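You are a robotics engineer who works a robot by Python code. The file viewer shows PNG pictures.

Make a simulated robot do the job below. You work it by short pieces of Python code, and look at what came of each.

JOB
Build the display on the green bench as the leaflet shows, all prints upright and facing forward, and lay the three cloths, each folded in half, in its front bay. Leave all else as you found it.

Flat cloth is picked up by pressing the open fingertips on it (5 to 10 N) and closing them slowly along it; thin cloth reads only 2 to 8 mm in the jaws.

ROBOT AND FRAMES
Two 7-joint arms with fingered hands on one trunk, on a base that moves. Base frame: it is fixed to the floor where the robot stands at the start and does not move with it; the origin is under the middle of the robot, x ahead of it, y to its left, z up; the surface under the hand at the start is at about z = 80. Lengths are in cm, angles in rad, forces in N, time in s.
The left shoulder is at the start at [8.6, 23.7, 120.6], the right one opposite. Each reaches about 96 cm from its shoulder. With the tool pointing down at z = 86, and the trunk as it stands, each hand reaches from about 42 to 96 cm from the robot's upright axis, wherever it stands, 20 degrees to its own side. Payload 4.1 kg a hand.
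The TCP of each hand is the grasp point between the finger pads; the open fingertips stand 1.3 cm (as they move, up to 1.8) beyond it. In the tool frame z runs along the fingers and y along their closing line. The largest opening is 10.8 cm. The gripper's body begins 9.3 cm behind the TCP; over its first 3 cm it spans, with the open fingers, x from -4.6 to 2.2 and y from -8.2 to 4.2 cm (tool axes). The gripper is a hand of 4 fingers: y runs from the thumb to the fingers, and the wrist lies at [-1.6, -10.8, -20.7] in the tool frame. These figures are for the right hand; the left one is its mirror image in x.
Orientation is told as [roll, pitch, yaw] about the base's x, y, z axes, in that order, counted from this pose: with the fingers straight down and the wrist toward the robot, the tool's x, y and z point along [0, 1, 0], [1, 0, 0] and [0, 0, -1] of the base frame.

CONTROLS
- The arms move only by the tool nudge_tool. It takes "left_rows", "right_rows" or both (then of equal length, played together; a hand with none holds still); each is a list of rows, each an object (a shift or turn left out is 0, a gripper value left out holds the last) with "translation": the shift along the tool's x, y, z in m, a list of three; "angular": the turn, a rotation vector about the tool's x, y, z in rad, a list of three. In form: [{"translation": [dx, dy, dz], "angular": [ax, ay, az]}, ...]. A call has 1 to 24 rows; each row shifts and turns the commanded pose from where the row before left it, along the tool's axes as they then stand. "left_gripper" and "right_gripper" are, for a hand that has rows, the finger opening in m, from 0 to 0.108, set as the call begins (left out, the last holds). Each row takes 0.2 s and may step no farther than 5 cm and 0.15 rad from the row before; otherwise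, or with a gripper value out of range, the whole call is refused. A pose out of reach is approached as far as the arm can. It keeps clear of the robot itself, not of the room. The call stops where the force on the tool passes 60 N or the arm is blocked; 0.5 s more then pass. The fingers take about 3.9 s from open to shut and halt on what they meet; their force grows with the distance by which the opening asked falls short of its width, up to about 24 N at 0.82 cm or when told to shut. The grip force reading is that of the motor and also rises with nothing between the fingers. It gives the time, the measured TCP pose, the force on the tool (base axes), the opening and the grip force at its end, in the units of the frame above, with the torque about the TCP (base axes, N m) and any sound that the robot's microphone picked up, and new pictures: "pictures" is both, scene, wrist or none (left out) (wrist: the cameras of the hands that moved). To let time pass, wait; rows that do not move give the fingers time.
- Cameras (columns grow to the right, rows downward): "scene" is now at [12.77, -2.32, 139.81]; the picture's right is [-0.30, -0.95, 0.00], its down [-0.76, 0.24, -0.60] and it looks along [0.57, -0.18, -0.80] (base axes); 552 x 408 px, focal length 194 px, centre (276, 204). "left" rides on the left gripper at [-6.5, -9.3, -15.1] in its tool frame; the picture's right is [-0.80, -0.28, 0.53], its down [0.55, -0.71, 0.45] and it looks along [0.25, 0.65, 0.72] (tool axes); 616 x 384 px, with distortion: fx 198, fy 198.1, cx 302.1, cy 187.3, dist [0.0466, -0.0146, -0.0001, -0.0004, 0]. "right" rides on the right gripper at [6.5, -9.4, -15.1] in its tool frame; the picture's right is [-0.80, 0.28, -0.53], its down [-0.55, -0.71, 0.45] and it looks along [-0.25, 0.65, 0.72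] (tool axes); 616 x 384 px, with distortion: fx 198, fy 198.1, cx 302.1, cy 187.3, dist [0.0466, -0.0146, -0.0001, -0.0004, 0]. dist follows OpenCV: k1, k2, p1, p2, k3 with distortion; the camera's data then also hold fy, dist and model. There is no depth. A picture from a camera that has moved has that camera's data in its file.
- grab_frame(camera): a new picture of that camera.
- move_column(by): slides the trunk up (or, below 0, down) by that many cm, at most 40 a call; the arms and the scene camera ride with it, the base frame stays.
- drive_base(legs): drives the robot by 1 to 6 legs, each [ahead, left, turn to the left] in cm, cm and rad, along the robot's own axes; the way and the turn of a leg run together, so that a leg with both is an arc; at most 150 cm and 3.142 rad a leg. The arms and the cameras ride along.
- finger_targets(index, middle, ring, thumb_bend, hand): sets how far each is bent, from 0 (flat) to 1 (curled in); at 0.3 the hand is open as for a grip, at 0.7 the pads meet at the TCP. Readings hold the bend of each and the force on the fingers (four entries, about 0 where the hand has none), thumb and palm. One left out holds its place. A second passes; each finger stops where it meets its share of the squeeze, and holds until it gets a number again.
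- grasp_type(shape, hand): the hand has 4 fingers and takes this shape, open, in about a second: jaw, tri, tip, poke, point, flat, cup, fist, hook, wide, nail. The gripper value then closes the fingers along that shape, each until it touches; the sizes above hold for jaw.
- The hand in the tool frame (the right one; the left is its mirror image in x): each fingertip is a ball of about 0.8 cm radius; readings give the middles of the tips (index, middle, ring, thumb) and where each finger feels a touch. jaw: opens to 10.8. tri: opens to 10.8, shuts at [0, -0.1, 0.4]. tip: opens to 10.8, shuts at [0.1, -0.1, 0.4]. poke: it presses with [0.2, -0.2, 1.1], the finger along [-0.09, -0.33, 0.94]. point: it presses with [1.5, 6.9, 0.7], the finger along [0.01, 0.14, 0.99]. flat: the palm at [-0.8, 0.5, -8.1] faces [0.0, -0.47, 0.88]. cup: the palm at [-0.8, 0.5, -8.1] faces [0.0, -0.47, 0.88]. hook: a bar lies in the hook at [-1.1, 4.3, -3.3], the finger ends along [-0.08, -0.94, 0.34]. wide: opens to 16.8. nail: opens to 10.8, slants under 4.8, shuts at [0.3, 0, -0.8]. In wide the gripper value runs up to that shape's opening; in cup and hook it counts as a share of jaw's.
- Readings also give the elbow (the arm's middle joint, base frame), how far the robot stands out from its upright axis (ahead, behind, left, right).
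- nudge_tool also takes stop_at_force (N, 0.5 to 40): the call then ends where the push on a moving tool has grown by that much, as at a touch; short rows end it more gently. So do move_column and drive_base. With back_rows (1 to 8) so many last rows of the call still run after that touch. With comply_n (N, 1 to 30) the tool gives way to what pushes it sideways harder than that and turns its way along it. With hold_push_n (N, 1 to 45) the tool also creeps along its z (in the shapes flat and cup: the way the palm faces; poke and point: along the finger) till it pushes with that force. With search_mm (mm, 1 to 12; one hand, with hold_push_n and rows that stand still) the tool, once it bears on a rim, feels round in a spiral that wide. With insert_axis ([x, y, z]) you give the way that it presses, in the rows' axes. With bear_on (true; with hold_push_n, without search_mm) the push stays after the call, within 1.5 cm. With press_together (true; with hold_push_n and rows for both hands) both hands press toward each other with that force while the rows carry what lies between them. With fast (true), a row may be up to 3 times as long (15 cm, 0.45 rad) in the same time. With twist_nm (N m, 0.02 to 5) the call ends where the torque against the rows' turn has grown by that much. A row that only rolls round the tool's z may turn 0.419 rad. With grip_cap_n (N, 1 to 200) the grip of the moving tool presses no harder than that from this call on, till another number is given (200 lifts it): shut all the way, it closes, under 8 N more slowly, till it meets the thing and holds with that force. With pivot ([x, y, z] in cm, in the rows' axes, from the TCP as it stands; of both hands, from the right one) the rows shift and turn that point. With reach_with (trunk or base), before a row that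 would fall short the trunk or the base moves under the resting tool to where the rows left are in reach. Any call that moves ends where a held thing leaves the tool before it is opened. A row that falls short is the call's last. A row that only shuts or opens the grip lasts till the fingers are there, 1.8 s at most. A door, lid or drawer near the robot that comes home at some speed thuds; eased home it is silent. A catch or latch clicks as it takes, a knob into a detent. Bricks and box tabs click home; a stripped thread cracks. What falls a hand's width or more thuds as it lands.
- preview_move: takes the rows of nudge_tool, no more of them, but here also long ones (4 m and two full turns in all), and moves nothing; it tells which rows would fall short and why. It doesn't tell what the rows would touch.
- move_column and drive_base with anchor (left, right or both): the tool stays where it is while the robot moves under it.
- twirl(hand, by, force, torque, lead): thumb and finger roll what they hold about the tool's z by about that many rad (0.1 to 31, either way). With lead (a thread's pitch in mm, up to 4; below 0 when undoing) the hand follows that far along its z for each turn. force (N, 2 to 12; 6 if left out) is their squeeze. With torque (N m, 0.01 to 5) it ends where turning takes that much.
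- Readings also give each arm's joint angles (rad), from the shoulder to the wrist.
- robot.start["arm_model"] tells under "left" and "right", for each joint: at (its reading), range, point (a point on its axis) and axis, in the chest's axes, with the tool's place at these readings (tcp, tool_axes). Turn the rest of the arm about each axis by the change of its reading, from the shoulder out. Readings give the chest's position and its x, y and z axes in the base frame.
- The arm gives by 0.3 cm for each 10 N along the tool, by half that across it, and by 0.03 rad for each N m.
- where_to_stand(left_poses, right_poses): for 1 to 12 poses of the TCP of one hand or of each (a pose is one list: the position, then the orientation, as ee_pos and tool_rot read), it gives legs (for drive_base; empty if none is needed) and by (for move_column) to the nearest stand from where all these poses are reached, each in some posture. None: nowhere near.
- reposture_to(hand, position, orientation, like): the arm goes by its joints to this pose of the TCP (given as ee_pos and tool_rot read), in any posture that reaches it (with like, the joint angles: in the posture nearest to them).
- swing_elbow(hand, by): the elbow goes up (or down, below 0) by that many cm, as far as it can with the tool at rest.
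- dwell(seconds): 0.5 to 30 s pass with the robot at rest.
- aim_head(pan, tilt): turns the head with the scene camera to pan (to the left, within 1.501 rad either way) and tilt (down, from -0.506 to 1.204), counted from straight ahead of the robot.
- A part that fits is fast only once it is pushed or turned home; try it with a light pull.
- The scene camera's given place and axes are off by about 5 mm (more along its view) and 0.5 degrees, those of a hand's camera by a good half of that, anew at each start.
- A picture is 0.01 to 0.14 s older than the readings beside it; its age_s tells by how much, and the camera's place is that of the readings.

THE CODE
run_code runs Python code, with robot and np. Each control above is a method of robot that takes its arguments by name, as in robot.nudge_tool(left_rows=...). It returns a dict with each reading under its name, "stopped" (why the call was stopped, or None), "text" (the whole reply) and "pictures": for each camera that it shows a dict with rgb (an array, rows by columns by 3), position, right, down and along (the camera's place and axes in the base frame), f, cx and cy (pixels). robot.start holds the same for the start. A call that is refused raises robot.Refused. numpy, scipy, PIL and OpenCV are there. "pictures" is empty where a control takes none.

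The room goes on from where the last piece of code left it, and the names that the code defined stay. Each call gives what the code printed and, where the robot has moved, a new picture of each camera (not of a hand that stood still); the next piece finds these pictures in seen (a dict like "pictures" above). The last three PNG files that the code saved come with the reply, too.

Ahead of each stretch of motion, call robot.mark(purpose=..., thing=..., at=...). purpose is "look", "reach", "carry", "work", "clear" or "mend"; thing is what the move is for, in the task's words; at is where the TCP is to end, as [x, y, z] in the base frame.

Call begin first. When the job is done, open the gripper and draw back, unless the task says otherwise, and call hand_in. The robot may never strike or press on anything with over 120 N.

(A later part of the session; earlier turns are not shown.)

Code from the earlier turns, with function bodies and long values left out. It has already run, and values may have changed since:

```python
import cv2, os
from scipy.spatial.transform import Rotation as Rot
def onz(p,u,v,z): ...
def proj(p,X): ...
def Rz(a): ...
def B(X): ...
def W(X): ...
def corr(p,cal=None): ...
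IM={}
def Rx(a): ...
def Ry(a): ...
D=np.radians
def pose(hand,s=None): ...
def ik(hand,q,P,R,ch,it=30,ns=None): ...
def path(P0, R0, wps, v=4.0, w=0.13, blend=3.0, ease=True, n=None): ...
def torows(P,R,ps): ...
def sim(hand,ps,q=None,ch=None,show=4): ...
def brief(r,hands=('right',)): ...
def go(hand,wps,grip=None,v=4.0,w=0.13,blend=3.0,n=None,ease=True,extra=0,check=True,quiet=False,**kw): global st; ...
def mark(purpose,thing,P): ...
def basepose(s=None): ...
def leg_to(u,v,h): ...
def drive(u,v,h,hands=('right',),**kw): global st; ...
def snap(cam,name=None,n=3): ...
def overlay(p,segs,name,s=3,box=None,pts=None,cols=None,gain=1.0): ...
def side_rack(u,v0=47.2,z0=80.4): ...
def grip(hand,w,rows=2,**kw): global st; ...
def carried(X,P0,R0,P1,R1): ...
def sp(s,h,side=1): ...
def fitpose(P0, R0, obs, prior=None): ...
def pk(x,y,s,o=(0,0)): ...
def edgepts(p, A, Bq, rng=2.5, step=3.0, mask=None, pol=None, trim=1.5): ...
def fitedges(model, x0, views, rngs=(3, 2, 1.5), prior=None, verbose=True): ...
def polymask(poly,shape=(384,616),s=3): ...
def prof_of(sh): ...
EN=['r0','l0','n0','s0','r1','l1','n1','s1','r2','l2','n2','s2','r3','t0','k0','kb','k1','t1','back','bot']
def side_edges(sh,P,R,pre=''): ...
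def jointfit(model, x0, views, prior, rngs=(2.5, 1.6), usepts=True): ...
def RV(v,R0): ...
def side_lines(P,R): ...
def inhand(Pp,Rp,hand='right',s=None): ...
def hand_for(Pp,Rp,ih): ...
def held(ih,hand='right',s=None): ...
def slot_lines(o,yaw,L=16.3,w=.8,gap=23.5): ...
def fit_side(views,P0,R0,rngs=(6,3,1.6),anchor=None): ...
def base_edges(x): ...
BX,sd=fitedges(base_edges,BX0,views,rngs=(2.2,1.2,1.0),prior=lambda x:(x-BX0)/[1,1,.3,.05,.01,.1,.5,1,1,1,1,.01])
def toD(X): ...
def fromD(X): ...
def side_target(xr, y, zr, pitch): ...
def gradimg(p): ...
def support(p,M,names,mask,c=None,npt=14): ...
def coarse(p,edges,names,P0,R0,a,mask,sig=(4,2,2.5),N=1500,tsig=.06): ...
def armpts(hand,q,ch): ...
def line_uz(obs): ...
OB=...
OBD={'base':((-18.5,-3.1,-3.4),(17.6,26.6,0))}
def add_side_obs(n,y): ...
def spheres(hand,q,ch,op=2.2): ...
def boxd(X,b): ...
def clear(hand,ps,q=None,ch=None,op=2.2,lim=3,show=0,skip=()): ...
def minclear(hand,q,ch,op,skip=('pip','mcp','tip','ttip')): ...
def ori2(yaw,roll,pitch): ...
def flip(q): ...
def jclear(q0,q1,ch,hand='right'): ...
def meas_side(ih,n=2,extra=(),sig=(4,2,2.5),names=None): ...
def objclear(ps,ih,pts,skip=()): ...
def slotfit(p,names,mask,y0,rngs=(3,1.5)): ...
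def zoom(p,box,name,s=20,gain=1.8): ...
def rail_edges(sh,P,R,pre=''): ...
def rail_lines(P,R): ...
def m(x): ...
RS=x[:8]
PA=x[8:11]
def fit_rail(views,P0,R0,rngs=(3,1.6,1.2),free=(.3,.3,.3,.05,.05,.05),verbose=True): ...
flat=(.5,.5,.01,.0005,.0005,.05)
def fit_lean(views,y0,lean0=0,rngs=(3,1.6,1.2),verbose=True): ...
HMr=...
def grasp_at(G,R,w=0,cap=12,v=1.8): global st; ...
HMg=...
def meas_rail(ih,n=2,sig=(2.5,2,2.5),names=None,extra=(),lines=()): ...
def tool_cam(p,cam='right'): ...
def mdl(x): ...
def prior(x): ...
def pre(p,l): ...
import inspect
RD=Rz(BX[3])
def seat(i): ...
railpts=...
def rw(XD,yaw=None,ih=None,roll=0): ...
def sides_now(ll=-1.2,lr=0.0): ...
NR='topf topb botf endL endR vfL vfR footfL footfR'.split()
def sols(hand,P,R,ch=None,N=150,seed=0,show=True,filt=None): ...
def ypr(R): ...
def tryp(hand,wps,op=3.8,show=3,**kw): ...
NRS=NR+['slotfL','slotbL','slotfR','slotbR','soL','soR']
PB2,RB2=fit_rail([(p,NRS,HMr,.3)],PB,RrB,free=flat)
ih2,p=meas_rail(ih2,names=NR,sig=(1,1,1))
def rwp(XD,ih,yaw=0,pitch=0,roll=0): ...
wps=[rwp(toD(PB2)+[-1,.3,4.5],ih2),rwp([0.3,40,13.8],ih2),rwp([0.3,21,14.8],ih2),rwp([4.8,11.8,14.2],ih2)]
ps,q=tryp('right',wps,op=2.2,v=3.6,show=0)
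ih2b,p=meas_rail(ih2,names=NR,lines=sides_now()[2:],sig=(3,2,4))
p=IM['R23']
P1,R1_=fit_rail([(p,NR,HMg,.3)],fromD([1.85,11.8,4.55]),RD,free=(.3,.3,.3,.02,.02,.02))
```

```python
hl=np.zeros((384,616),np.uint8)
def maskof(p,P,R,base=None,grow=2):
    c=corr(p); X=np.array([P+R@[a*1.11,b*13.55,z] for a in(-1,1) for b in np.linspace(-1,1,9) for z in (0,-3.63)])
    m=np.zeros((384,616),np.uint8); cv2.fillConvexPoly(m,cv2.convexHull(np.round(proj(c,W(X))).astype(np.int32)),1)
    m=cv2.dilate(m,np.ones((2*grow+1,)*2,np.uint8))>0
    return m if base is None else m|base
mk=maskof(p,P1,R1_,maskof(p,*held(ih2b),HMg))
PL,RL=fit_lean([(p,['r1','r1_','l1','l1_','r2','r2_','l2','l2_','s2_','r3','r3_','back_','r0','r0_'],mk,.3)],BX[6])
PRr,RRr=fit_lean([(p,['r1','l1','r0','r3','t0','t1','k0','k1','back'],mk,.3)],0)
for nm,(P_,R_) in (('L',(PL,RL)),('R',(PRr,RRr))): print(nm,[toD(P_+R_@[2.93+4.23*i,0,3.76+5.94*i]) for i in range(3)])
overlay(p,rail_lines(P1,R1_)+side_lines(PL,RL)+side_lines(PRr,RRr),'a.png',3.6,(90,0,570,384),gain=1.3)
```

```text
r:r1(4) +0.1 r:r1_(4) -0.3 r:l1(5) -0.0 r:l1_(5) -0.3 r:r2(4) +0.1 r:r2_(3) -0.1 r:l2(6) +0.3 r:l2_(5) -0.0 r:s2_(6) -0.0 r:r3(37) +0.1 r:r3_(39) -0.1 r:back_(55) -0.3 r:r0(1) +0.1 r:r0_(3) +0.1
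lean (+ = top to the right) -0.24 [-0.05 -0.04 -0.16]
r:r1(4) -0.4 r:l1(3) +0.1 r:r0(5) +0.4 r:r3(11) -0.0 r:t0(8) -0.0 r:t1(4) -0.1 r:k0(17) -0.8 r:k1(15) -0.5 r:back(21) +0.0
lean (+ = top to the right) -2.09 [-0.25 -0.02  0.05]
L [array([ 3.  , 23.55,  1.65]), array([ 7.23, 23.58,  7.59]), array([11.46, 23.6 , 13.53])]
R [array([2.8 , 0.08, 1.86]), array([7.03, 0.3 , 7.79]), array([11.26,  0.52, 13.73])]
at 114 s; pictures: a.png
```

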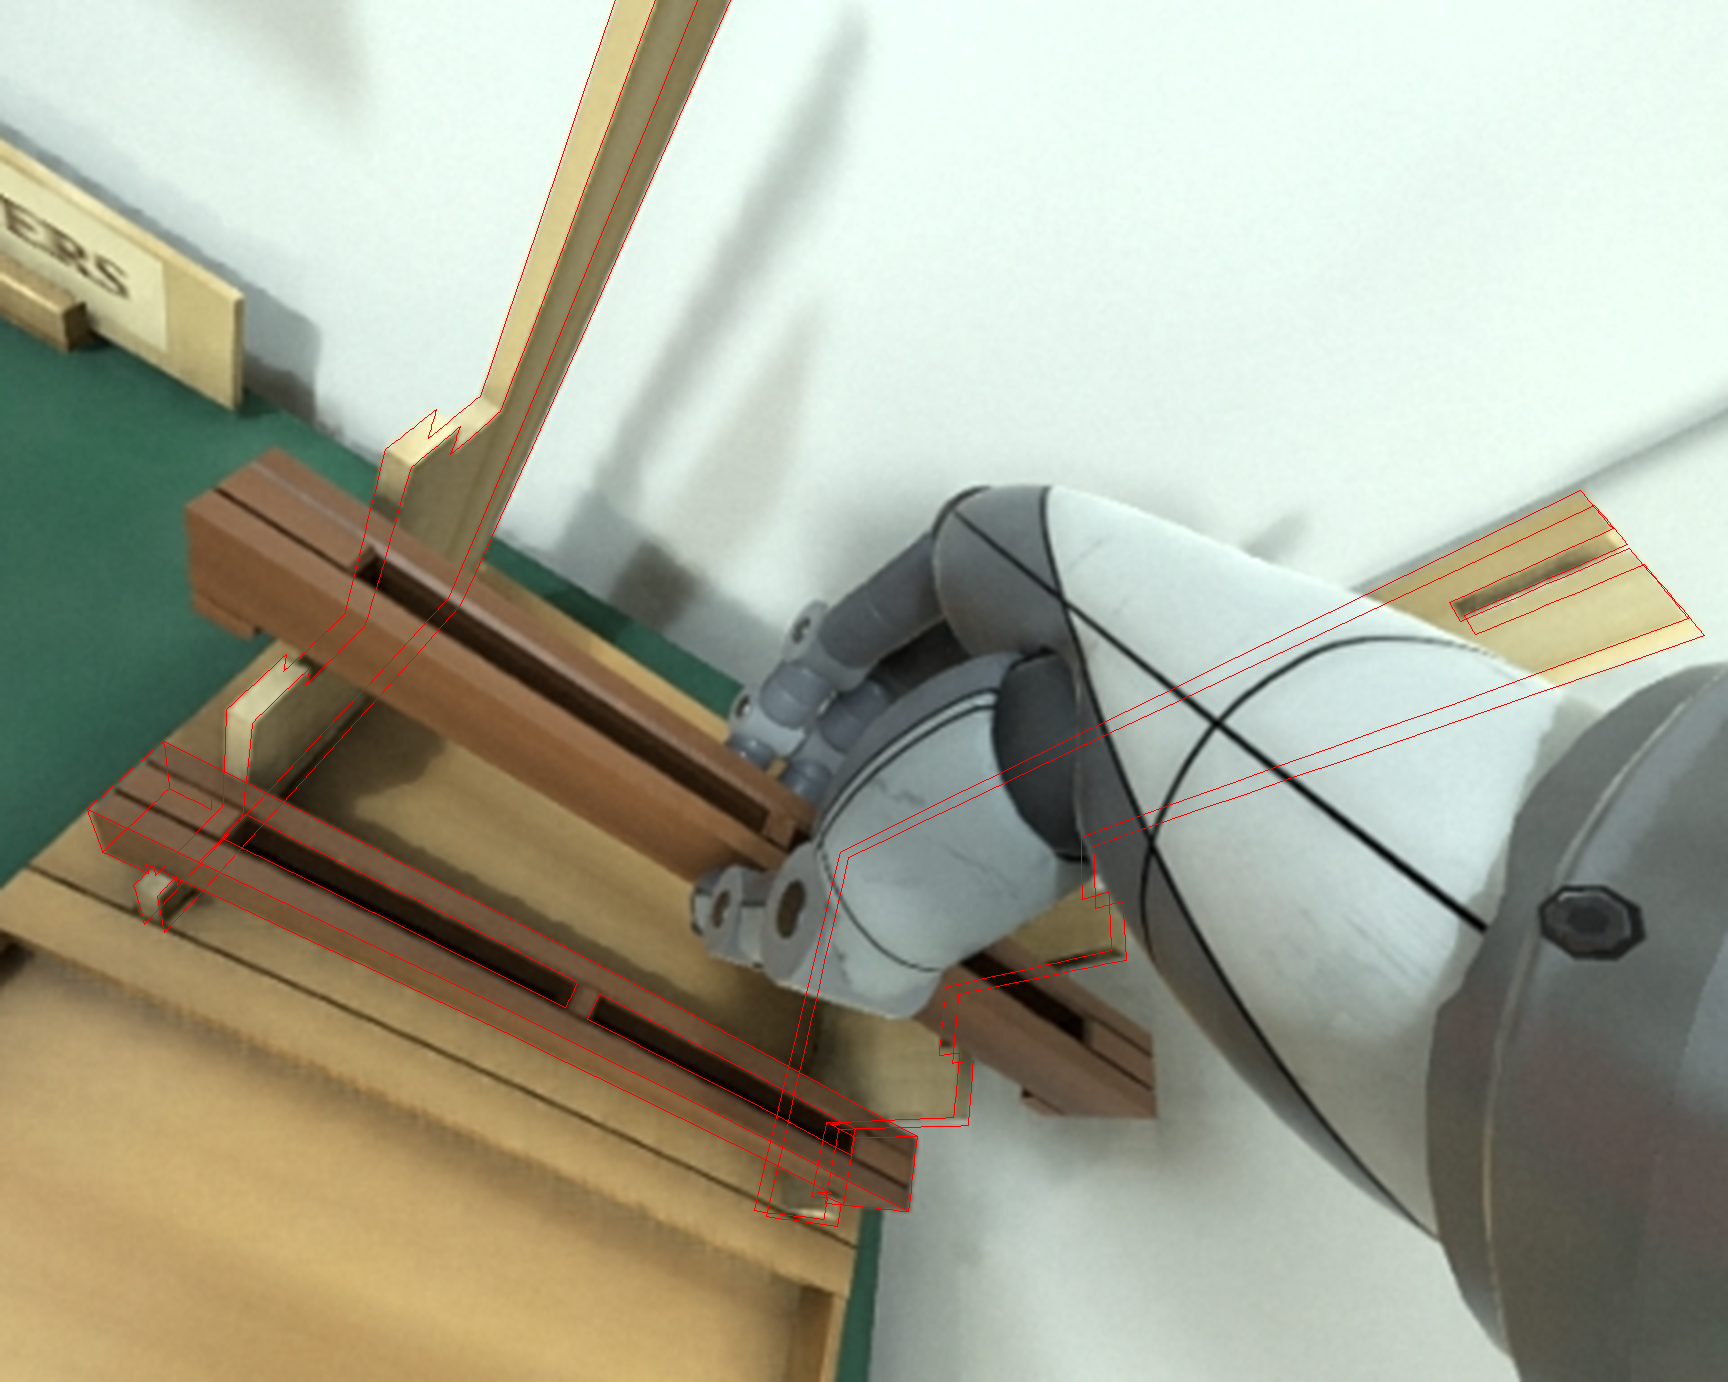

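```python
ih=ih2b
wps=[rwp([6.12,11.85,12.5],ih),rwp([6.12,11.85,10.0],ih)]
mark('carry','second rail',wps[-1][0]+[0,0,.5])
go('right',wps,v=.45,blend=.25,stop_at_force=5)
ih2c,p=meas_rail(ih,names=NR,sig=(1,1,2)); IM['R24']=p
```

```text
t 116.4 stopped: stopped in row 12 (right hand): the force on the tool changed by as much as was asked; the commanded pose now lies on the row's line, as far along as the tool got | base [10.88, 22.6, -0.35]
right P [ 58.43 -39.1   92.84] z_t [-0.01 -0.02 -1.  ] y_t [ 1.   -0.07 -0.01] F [-0.2 -0.7  0.6] M [0.35 0.08 0.11] w 1.7 gf 11.9
   q [0.339, 1.717, -0.712, 1.772, 1.323, -0.572, 0.496] elb [ 15. -37. 125.] ff [5.7, 3.4, 2.5, 0.0, 11.9, 0.1]
  > right_touch: [[0.89, 0.78, 0.36], [-0.9, 0.82, 0.36], [-2.69, 0.77, 0.09], [-0.11, -1.3, 0.3]]
  > right joints allow a turn about the tool's z of: [2.793, -1.92]
  > stopped in row 12 (right hand): the force on the tool changed by as much as was asked; the commanded pose now lies on the row's line, as far along as the tool got
r:topf(60) +0.0 r:topb(60) -0.0 r:botf(52) +0.1 r:endL(10) +0.2 r:endR(7) -0.0 r:vfL(9) +0.3 r:vfR(10) -0.0 r:footfL(6) -0.2 r:footfR(3) -0.2
d [-0.03 -0.03 -0.01] [ 0.28  0.3  -0.02] sd [0.02 0.03 0.02] [0.18 0.21 0.1 ]
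underside at sides L [ 6.   23.62  7.97] R [6.19 0.02 7.82] rot [0.37 0.41 0.46] [[0.9, 1.34, 0.37], [-0.85, 1.46, 0.4], [-2.72, 1.36, 0.14], [-0.1, -1.98, 0.32]]
at 116 s; pictures: scene, right, a.png
```

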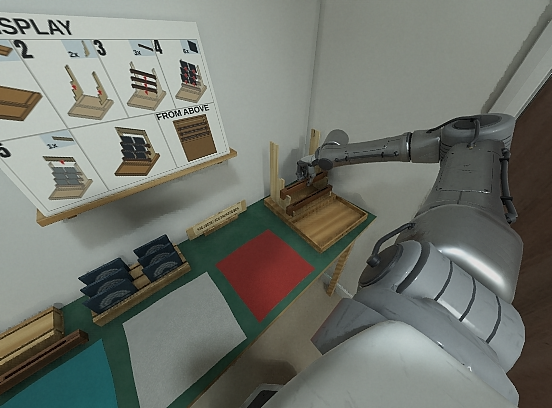

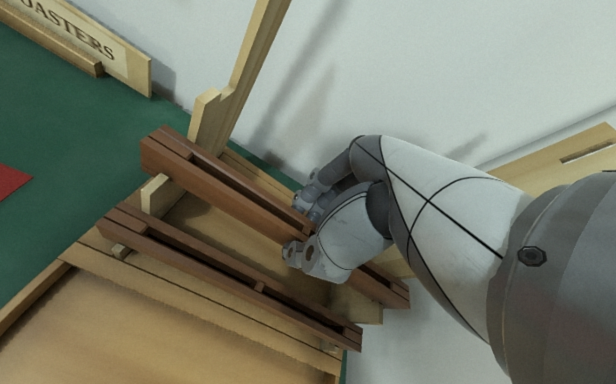

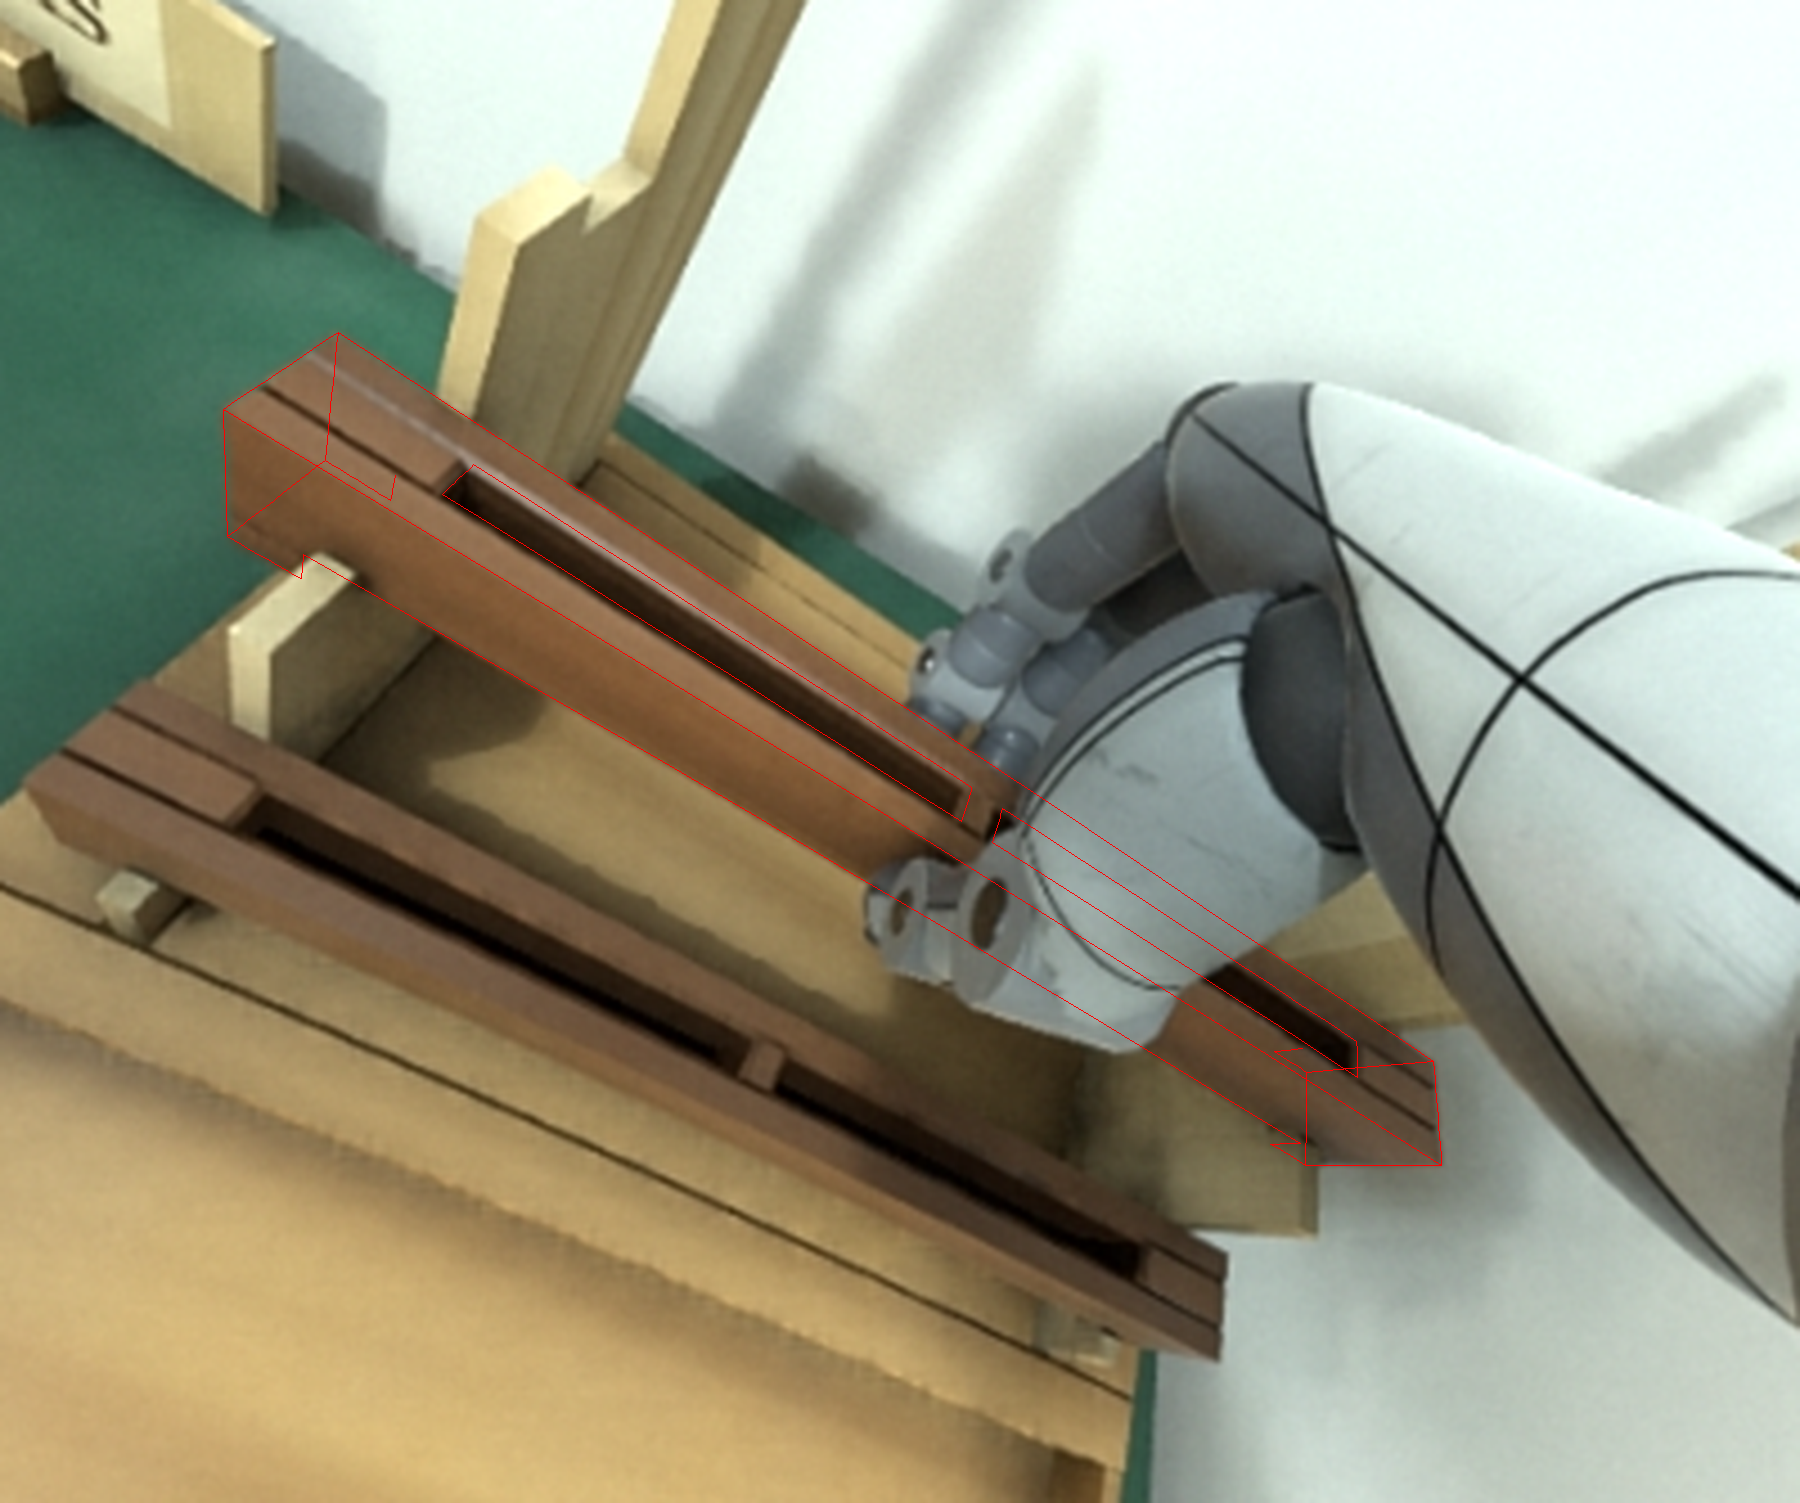

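```python
OBD['rail2']=((4.9,-1.8,6.9),(7.2,25.4,10.65))
OB['siderack']=((66,44,80),(74,74,87))
s=snap('scene'); l=snap('left','Lh5')
PA2,RA2=fit_rail([(l,['topf','topb','endL','endR','botf','vfL','vfR'],None,.3)],PA,np.eye(3),free=flat); print(PA,PA2)
overlay(l,rail_lines(PA2,RA2),'a.png',2.5)
P,R=pose('right')
for rl,pt in ((0,0),(10,0),(15,0),(20,0),(15,10)):
    RgA=ori2(0,rl,pt); GA=PA+[.15,.15,-1.05]
    wps=[(P+[-.5,0,4.5],R),(np.array([52.5,-28,98.5]),ori2(0,0,0)),(np.array([55,0,100]),ori2(0,rl/2,0)),(np.array([55,40,97]),RgA),(GA+[0,0,5],RgA),(GA,RgA)]
    ps=path(P,R,wps,v=4.8); print(rl,pt); q=clear('right',ps,op=3.8,show=100)
    sub=ps[1::2]+[ps[-1]]; print(robot.preview_move(right_rows=torows(P,R,sub))['text'].split('\n')[0])
```

```text
l:topf(56) +0.0 l:topb(54) -0.2 l:endL(2) +0.2 l:endR(4) -0.3 l:botf(48) +0.3 l:vfL(3) -0.1 l:vfR(5) -0.1
d [ 0.01 -0.05  0.  ] [-0.    0.   -0.15] sd [0.02 0.02 0.01] [0.03 0.03 0.1 ]
[60.03 57.92 83.75] [60.04 57.87 83.75]
0 0
25 [60.2 58.1 82.7] [ 1.32 -0.36 -1.44  0.86  0.6  -1.35  1.64] elb [ 39.  24. 107.] err 0.0
rows 26 ikerr 0.0 [(('ttip', 'rail2'), (0.6, 0)), (('pip', 'siderack'), (0.8, 25)), (('tip', 'rail2'), (0.9, 0)), (('tip', 'table'), (1.5, 25)), (('ttip', 'table'), (1.6, 25)), (('tip', 'coasters'), (2.1, 20)), (('tip', 'siderack'), (2.3, 24))]
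right hand would fall short: row 12, 13, 14 (row 12: the arm would meet the robot's body; short by 1.1 cm and 0.0 rad; no clear posture reaches the last pose from here; it does with the base 7.1 cm ahead and 7.1 to the left; it does with the tool turned by [0.244, -0.087, 0.0] rad about the base axes; with reach_with the robot looks for a place from which the rows are in reach)
10 0
25 [60.2 58.1 82.7] [ 1.15 -0.29 -1.29  1.02  0.36 -1.33  1.66] elb [ 39.  21. 103.] err 0.0
rows 26 ikerr 0.0 [(('ttip', 'rail2'), (0.6, 0)), (('pip', 'siderack'), (0.8, 25)), (('tip', 'rail2'), (0.9, 0)), (('tip', 'table'), (1.0, 25)), (('ttip', 'table'), (1.6, 25)), (('tip', 'coasters'), (1.7, 20)), (('tip', 'siderack'), (2.3, 24))]
every row is in reach
15 0
25 [60.2 58.1 82.7] [ 1.04 -0.28 -1.19  1.07  0.23 -1.3   1.62] elb [ 38.  19. 100.] err 0.0
rows 26 ikerr 0.0 [(('ttip', 'rail2'), (0.6, 0)), (('pip', 'siderack'), (0.8, 25)), (('tip', 'table'), (0.8, 25)), (('tip', 'rail2'), (0.9, 0)), (('tip', 'coasters'), (1.5, 20)), (('ttip', 'table'), (1.6, 25)), (('tip', 'siderack'), (2.3, 24)), (('mcp', 'siderack'), (2.7, 25))]
every row is in reach
20 0
25 [60.2 58.1 82.7] [ 0.98 -0.25 -1.16  1.13  0.17 -1.25  1.64] elb [37. 18. 98.] err 0.0
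rows 26 ikerr 0.0 [(('ttip', 'rail2'), (0.6, 0)), (('tip', 'table'), (0.6, 25)), (('pip', 'siderack'), (0.8, 25)), (('tip', 'rail2'), (0.9, 0)), (('tip', 'coasters'), (1.4, 20)), (('ttip', 'table'), (1.6, 25)), (('tip', 'siderack'), (2.3, 24)), (('mcp', 'siderack'), (2.4, 25))]
every row is in reach
15 10
25 [60.2 58.1 82.7] [ 0.97 -0.3  -1.24  1.07 -0.01 -1.31  1.71] elb [36. 19. 98.] err 0.0
rows 26 ikerr 0.0 [(('ttip', 'rail2'), (0.6, 0)), (('tip', 'rail2'), (0.9, 0)), (('ttip', 'table'), (1.1, 25)), (('tip', 'table'), (1.2, 25)), (('pip', 'siderack'), (1.4, 24)), (('tip', 'coasters'), (1.9, 20)), (('tip', 'siderack'), (2.3, 24))]
every row is in reach
at 116 s; pictures: scene, a.png
```

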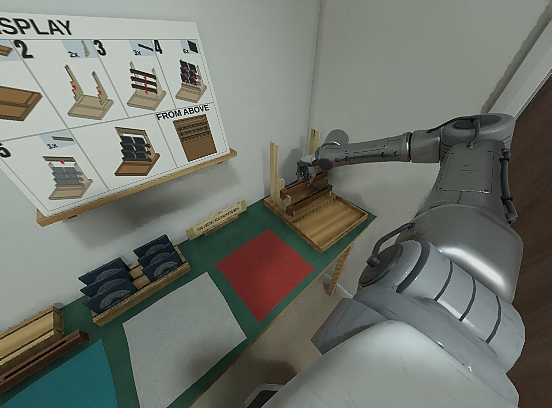

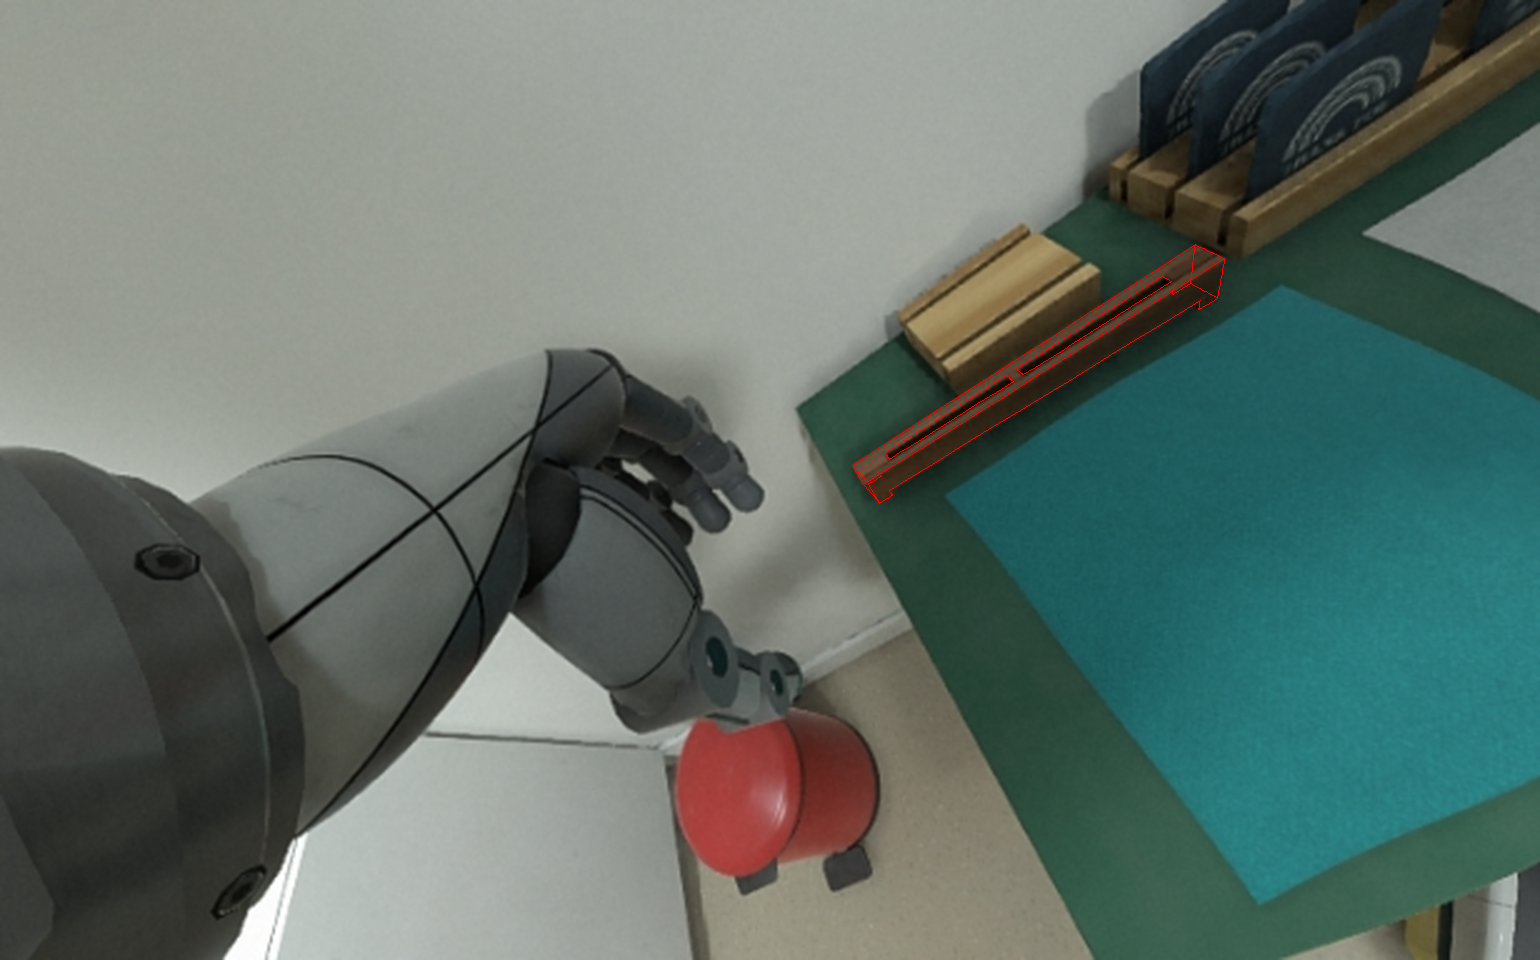

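```python
cl=corr(l)
for z in (83,84): print(z,[B(onz(cl,x_/2.5,y_/2.5,z)).round(1) for x_,y_ in ((945,378),(1100,268),(1027,226),(898,317))])
print(B(onz(cl,953/2.5,393/2.5,80)),B(onz(cl,1100/2.5,302/2.5,80)))
RgA=ori2(0,12,3); GA=PA2+[.15,.25,-.95]
wpsA=[(P+[-.5,0,4.5],R),(np.array([51,-28,99]),ori2(0,0,0)),(np.array([54,0,100]),ori2(0,5,0)),(np.array([54.5,40,96]),RgA),(GA+[-1,-1,5.5],RgA)]
ps=path(P,R,wpsA,v=4.9); q=clear('right',ps,op=3.8,show=3); print(robot.preview_move(right_rows=torows(P,R,ps)[:24])['text'].split('\n')[0])
ps2=path(*wpsA[-1],[(GA+[0,0,3],RgA),(GA,RgA)],v=1.6); q=clear('right',ps2,q=q,op=3.8,show=10)
ihA=(RgA.T@(PA2-GA),RgA.T)
wpsC=[hand_for(PA2+[-1,-.5,5],np.eye(3),ihA),hand_for([54,46,96],np.eye(3),ihA),hand_for([54,5,102],Rz(D(-2)),ihA),rwp([3.5,24,20.8],ihA),rwp([9,11.8,20.2],ihA)]
ps3=path(GA,RgA,wpsC,v=4.5); q=clear('right',ps3,q=q,op=2.2,show=3); objclear(ps3,ihA,railpts,skip=('table',))
ps4=path(*wpsC[-1],[rwp([10.35,11.8,16.6],ihA)],v=1.5); q=clear('right',ps4,q=q,op=3.8,show=10)
```

```text
83 [array([64. , 61.4, 83. ]), array([64.6, 48.2, 83. ]), array([73.1, 48.3, 83. ]), array([73.3, 60.8, 83. ])]
84 [array([63.2, 61.6, 84. ]), array([63.8, 48.8, 84. ]), array([72. , 48.8, 84. ]), array([72.2, 61.1, 84. ])]
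[64.52 61.18 80.  ] [64.15 48.61 80.  ]
2 [ 55.2 -34.7  98. ] [ 0.3   1.9  -0.69  1.98  1.33 -0.52  0.63] elb [ 12. -36. 131.] err 0.0
5 [ 51.7 -21.7  99.2] [ 0.28  1.98 -0.69  2.33  0.93 -0.57  1.14] elb [ 12. -35. 134.] err 0.0
8 [53.2 -7.5 99.7] [ 0.32  0.89 -0.09  2.48  0.8  -1.79  0.85] elb [ 23. -28.  98.] err 0.0
11 [54.1  6.8 99.3] [ 0.66  0.85 -0.61  2.48  0.68 -1.79  1.27] elb [ 33. -24. 102.] err 1.0
14 [54.3 21.1 97.9] [ 0.81  0.51 -0.89  2.39  0.44 -1.95  1.45] elb [ 40. -12.  99.] err 0.0
17 [54.4 35.3 96.5] [ 0.94  0.22 -1.06  2.11  0.31 -1.92  1.57] elb [42.  1. 99.] err 0.0
20 [56.8 48.5 92.2] [ 1.04 -0.03 -1.17  1.66  0.26 -1.7   1.64] elb [ 42.  11. 100.] err 0.0
23 [59.2 57.1 88.3] [ 1.13 -0.23 -1.22  1.23  0.28 -1.48  1.66] elb [ 40.  19. 103.] err 0.0
rows 24 ikerr 1.0 [(('ttip', 'rail2'), (0.6, 0)), (('tip', 'rail2'), (0.9, 0)), (('tip', 'coasters'), (2.4, 19))]
every row is in reach
5 [60.2 58.1 82.8] [ 1.1  -0.28 -1.28  1.06  0.26 -1.32  1.69] elb [ 38.  20. 102.] err 0.0
rows 6 ikerr 0.0 [(('pip', 'siderack'), (0.9, 4)), (('tip', 'table'), (1.2, 5)), (('ttip', 'table'), (1.6, 5)), (('tip', 'siderack'), (2.3, 5))]
2 [57.8 54.6 89.7] [ 1.1  -0.17 -1.2   1.4   0.26 -1.57  1.66] elb [ 41.  16. 102.] err 0.0
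5 [54.2 43.5 95.4] [ 1.    0.05 -1.12  1.9   0.27 -1.87  1.63] elb [42.  7. 99.] err 0.0
8 [54.2 30.4 97.4] [ 0.88  0.31 -1.01  2.24  0.32 -1.95  1.55] elb [41. -4. 98.] err 0.0
11 [54.2 17.3 99.3] [ 0.74  0.59 -0.79  2.46  0.46 -1.92  1.43] elb [ 38. -15.  98.] err 0.0
14 [ 54.3   4.1 101.1] [ 0.51  0.62 -0.28  2.46  0.61 -1.92  1.02] elb [ 31. -19.  94.] err 1.7
17 [ 55.3  -9.1 102. ] [ 0.34  0.73  0.11  2.41  0.82 -1.84  0.77] elb [ 24. -24.  94.] err 0.0
20 [ 56.3 -22.3 102.9] [ 0.26  0.84  0.37  2.17  0.99 -1.74  0.49] elb [ 21. -28.  97.] err 0.0
23 [ 59.6 -35.  102.8] [ 0.32  0.95  0.44  1.75  1.06 -1.63  0.19] elb [ 22. -30. 101.] err 0.0
25 [ 61.2 -39.3 102.6] [ 0.38  0.99  0.42  1.57  1.08 -1.58  0.07] elb [ 23. -31. 103.] err 0.0
rows 26 ikerr 1.7 [(('pip', 'siderack'), (1.5, 0)), (('tip', 'table'), (2.6, 0)), (('pip', 'sLd'), (2.8, 22))]
obj [('coasters', (1.1, 1)), ('sRd', (1.4, 25)), ('sLd', (1.4, 25)), ('sLc', (1.9, 25)), ('sRc', (1.9, 25))]
4 [ 62.5 -39.4  99. ] [ 0.38  0.95  0.39  1.52  1.05 -1.52  0.03] elb [ 24. -30. 102.] err 0.0
rows 5 ikerr 0.0 []
at 116 s; pictures: scene
```

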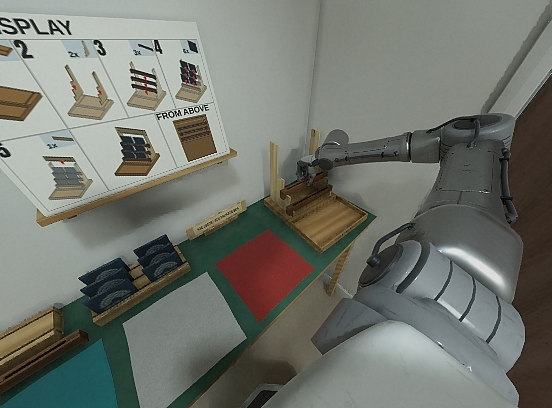

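```python
OB['siderack']=((64.2,48.3,80),(73,61.3,83.5))
P,R=pose('right')
wpsA=[(P+[-.5,0,4.5],R),(np.array([51.5,-28,99]),ori2(0,0,0)),(np.array([57,-8,98]),ori2(0,4,0)),(np.array([56.5,38,95.5]),RgA),(GA+[-.6,-1,4.8],RgA)]
ps,q=tryp('right',wpsA,v=4.95,op=3.5,show=0,n=24)
print(max(np.linalg.norm(r_['translation']) for r_ in torows(P,R,ps)))
mark('clear','second rail',P)
grip('right',3.5,rows=1)
mark('reach','third rail',GA)
go('right',wpsA,v=4.95,n=24)
p=snap('right','R25')
def find_rail(p,P0,R0,mask):
    best=max(((support(p,rail_edges(RS,P0+R0@[dx,dy,0],R0),NRS,mask),dx,dy) for dx in np.arange(-.6,.7,.2) for dy in np.arange(-.8,.9,.2))); print(best)
    return fit_rail([(p,NR,mask,.3)],P0+R0@[best[1],best[2],0],R0,free=flat)
PA3,RA3=find_rail(p,PA2,RA2,HMr); print(PA3)
overlay(p,rail_lines(PA3,RA3),'a.png',4,(90,50,490,384),gain=1.3)
```

```text
rows 24 ikerr 0.0 [(('ttip', 'rail2'), (0.5, 0)), (('tip', 'coasters'), (0.7, 19)), (('tip', 'rail2'), (0.8, 0)), (('pip', 'coasters'), (2.8, 20))]
every row is in reach
0.04769290487753713
t 118.1 stopped: None | base [10.88, 22.6, -0.35]
right P [ 58.44 -39.09  92.84] z_t [-0.01 -0.02 -1.  ] y_t [ 1.   -0.07 -0.01] F [ 0.5 -0.7  0.3] M [0.33 0.11 0.11] w 3.4 gf 0.0
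   q [0.339, 1.717, -0.712, 1.773, 1.321, -0.572, 0.497] elb [ 15. -37. 125.] ff [0.0, 0.0, 0.1, 0.0, 0.0, 0.1]
  > left_mean force: [1.41, -0.78, 0.87]
  > right_mean force: [0.07, -0.74, 0.42]
  > right joints allow a turn about the tool's z of: [2.793, -1.92]
   tips [[0.71, 2.41, 0.38], [-0.92, 2.52, 0.53], [-2.74, 2.57, 0.09], [-0.13, -2.57, 0.29]]
t 124.0 stopped: None | base [10.88, 22.6, -0.35]
right P [59.2  57.17 87.83] z_t [ 0.05  0.21 -0.98] y_t [ 1.   -0.01  0.05] F [-1.9 -0.6  0.3] M [ 0.34 -0.27  0.05] w 3.44 gf 0.1
   q [1.388, -0.113, -1.501, 1.333, 0.585, -1.368, 1.963] elb [ 45.  17. 110.] ff [0.0, 0.0, 0.0, 0.0, 0.0, 0.1]
  > right joints allow a turn about the tool's z of: [0.349, -1.745]
(np.float64(2031.577982923031), np.float64(1.1102230246251565e-16), np.float64(-2.220446049250313e-16))
r:topf(59) -0.0 r:topb(54) -0.2 r:botf(43) +0.3 r:endL(7) +0.1 r:endR(6) -0.1 r:vfL(6) +0.1 r:vfR(5) -0.3 r:footfL(4) -0.3 r:footfR(3) +0.2
d [ 0.02 -0.01  0.  ] [0.   0.01 0.09] sd [0.01 0.01 0.01] [0.03 0.03 0.04]
[60.06 57.85 83.75]
at 124 s; pictures: scene, right, a.png
```

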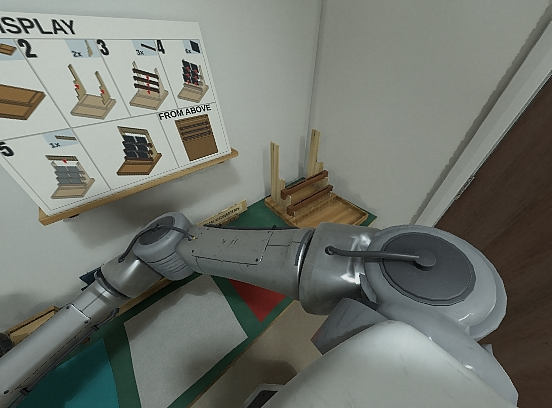

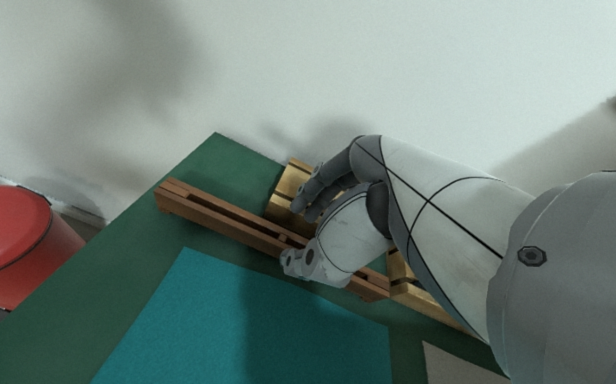

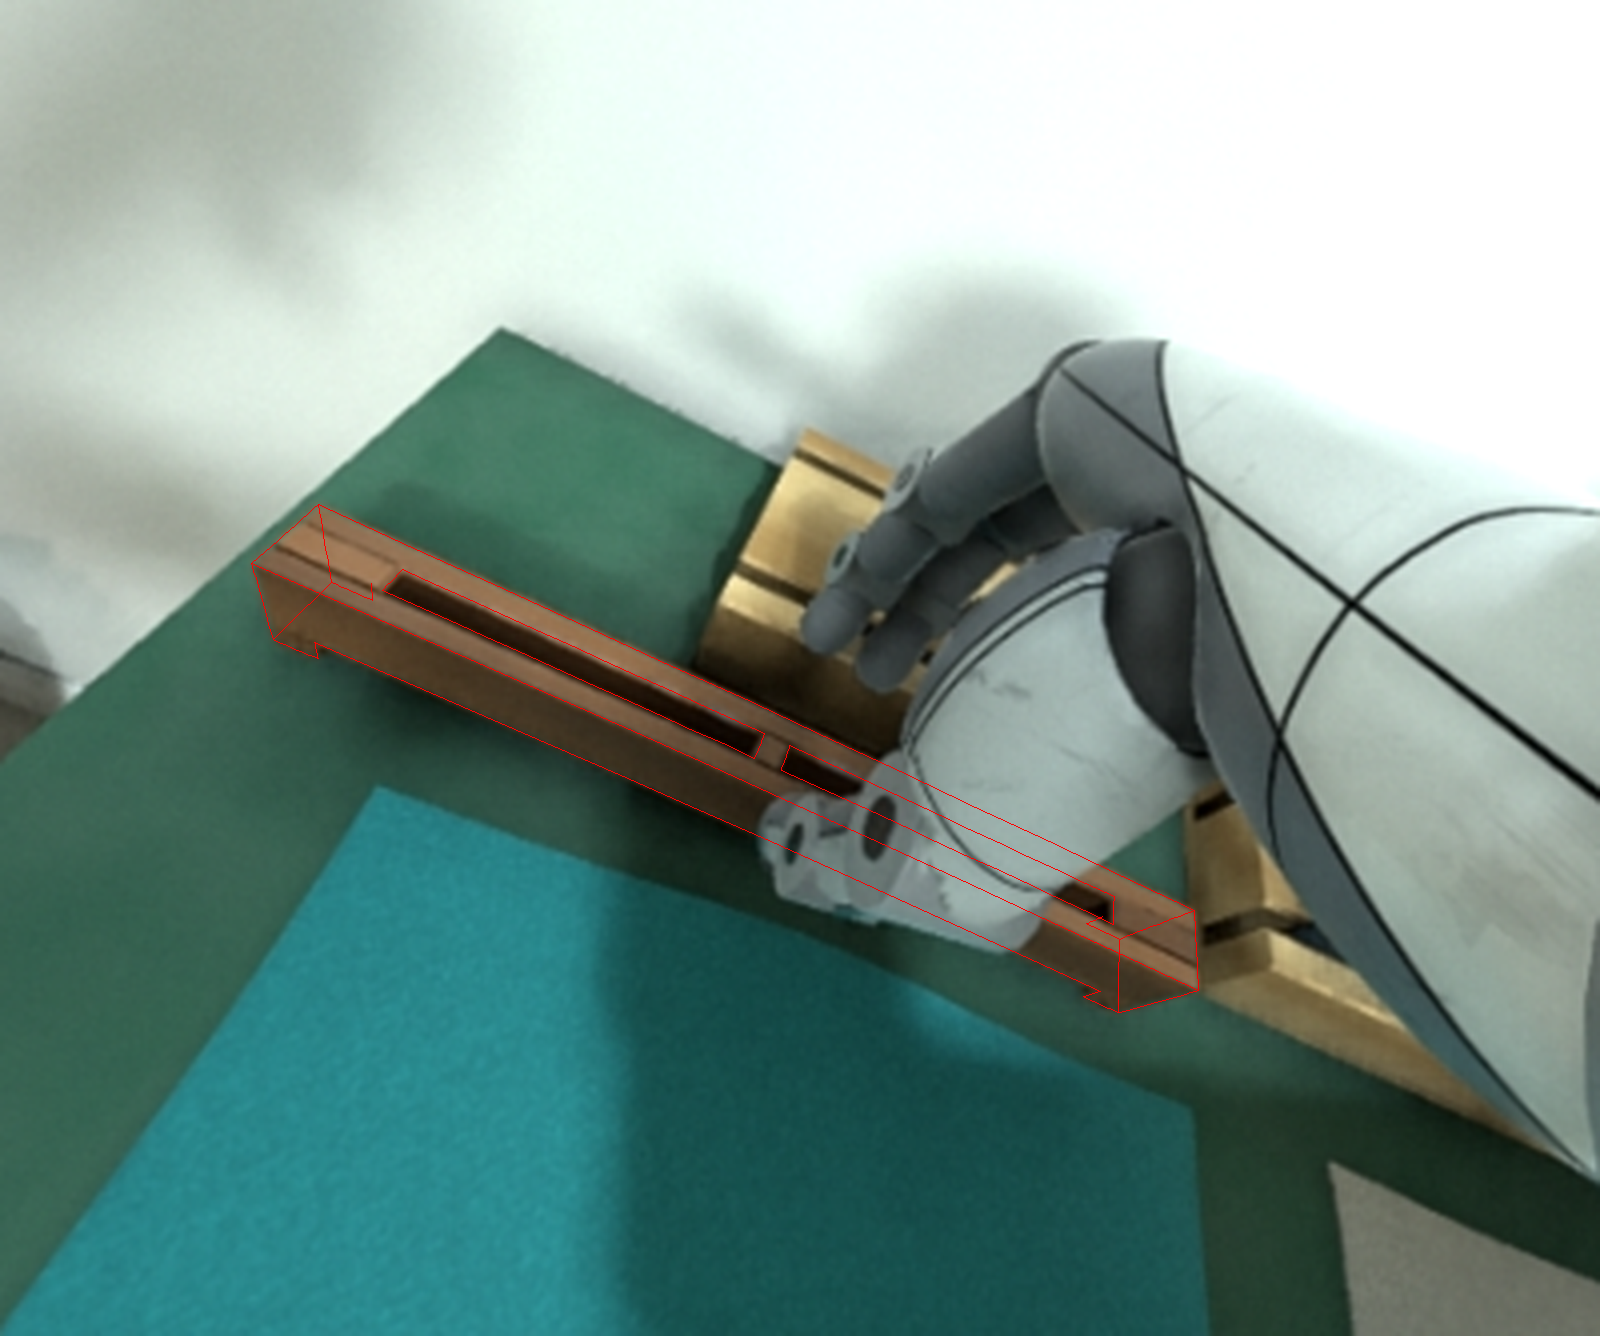

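```python
GA=PA3+[.17,.25,-.95]
wps=[(GA+[0,-.2,3],RgA),(GA,RgA)]
ps,q=tryp('right',wps,v=1.6,blend=.8,op=3.5,show=0)
go('right',wps,v=1.6,blend=.8)
p=snap('right','R26',2); PA4,RA4=fit_rail([(p,NR,HMr,.3)],PA3,RA3,free=flat)
assert np.linalg.norm(PA4-PA3)<.3 and support(p,rail_edges(RS,PA4,RA4),NRS,HMr)>1200
grip('right',0,rows=2,grip_cap_n=12)
ih3,p=meas_rail(inhand(PA4,RA4),names=NR,sig=(1,1,1)); print(ih3[0])
wpsC=[hand_for(PA4+[-2,0,4.5],np.eye(3),ih3),hand_for([54,50,95],np.eye(3),ih3),hand_for([56.5,25,99.5],np.eye(3),ih3),hand_for([57,0,103],Rz(D(-2)),ih3),rwp([4,24,21],ih3),rwp([9,11.8,20.2],ih3)]
P,R=pose('right'); ps=path(P,R,wpsC,v=4.5); clear('right',ps,op=2.2,show=4); objclear(ps,ih3,railpts,skip=('table',)); print(robot.preview_move(right_rows=torows(P,R,ps[1::2]))['text'].split('\n')[0])
```

```text
rows 6 ikerr 0.0 [(('tip', 'siderack'), (0.6, 3)), (('pip', 'siderack'), (1.1, 5)), (('tip', 'table'), (1.2, 5)), (('ttip', 'table'), (1.6, 5))]
every row is in reach
t 125.7 stopped: None | base [10.87, 22.6, -0.35]
right P [60.04 58.19 84.11] z_t [ 0.09  0.21 -0.97] y_t [ 1.   -0.01  0.09] F [-10.1  -0.1  28.4] M [-0.27 -1.15 -0.26] w 3.48 gf 0.1
   q [1.482, -0.166, -1.719, 1.21, 0.668, -1.196, 2.11] elb [ 44.  20. 112.] ff [0.1, 21.9, 6.1, 0.1, 0.0, 0.0]
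  > right_touch: [-, [-1.08, 3.67, 0.0], [-2.86, 3.63, -0.31], -]
  > right joints allow a turn about the tool's z of: [0.0, -1.92]
r:topf(74) -0.0 r:topb(54) -0.2 r:botf(54) +0.4 r:endL(8) +0.4 r:endR(1) -0.5 r:vfL(8) +0.6 r:vfR(8) -0.1 r:footfL(4) -0.5 r:footfR(3) +0.3
d [-0.02  0.09  0.01] [ 0.    0.01 -0.11] sd [0.01 0.02 0.01] [0.03 0.03 0.04]
t 129.2 stopped: None | base [10.88, 22.6, -0.35]
right P [60.55 58.05 84.25] z_t [ 0.09  0.21 -0.97] y_t [ 1.   -0.01  0.09] F [ 1.3 -0.8 28.7] M [ 0.05 -0.96 -0.11] w 1.78 gf 11.8
   q [1.484, -0.161, -1.717, 1.21, 0.667, -1.189, 2.107] elb [ 44.  19. 113.] ff [7.1, 26.3, 1.8, 0.1, 10.6, 0.1]
  > left_mean force: [0.53, -0.05, -0.17]
  > right_mean force: [-1.44, -0.91, 29.48]
  > right_touch: [[0.83, 0.9, 0.78], [-0.92, 3.22, 0.13], [-2.67, 0.92, 0.0], [-0.08, -1.34, 0.34]]
  > right joints allow a turn about the tool's z of: [0.0, -1.92]
   tips [[0.85, 1.2, 0.33], [-0.87, 1.51, 0.28], [-2.69, 1.49, 0.01], [-0.14, -1.94, 0.29]]
r:topf(17) -0.1 r:topb(55) -0.2 r:botf(63) +0.3 r:endL(8) +0.2 r:endR(3) -0.1 r:vfL(9) +0.2 r:vfR(9) -0.4 r:footfL(5) -0.2 r:footfR(3) +0.4
d [ 0.15 -0.15  0.07] [0.43 4.95 0.35] sd [0.02 0.05 0.02] [0.27 0.27 0.17]
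underside at sides L [ -0.38 120.44  -1.94] R [ 1.61 96.93 -2.37] rot [0.79 5.66 4.89] [[0.85, 1.2, 0.33], [-0.87, 1.51, 0.28], [-2.69, 1.49, 0.01], [-0.14, -1.94, 0.29]]
[-0.42 -0.22  0.21]
3 [55.1 52.2 93.7] [ 1.58  0.04 -1.64  1.71  0.63 -1.51  2.24] elb [ 47.  14. 118.] err 0.0
7 [55.7 35.5 98. ] [ 1.55  0.49 -1.64  2.2   0.56 -1.56  2.25] elb [ 49.  -2. 122.] err 0.0
11 [ 56.8  18.  100.9] [ 1.48  1.   -1.67  2.47  0.46 -1.38  2.11] elb [ 42. -21. 125.] err 0.0
15 [ 57.2   0.3 103.3] [ 2.04  1.46 -2.48  2.45  0.22 -0.77  2.19] elb [ 27. -29. 138.] err 0.0
19 [ 57.2 -17.4 104.2] [ 2.12  1.9  -2.53  2.28  0.6  -0.48  1.49] elb [ 13. -35. 133.] err 0.0
23 [ 59.8 -34.8 104.2] [ 2.11  1.91 -2.45  1.86  1.62 -0.33  0.43] elb [ 13. -35. 133.] err 0.0
25 [ 61.2 -39.2 103.9] [ 2.04  1.82 -2.4   1.65  2.11 -0.35 -0.02] elb [ 16. -34. 134.] err 0.0
rows 26 ikerr 0.0 [(('tip', 'siderack'), (1.9, 0)), (('pip', 'sLd'), (2.7, 22))]
obj [('sRd', (1.4, 25)), ('sLd', (1.4, 25)), ('coasters', (1.7, 0)), ('sLc', (1.9, 25)), ('sRc', (1.9, 25)), ('siderack', (3.6, 0))]
every row is in reach
at 129 s; pictures: scene, right, a.png
```

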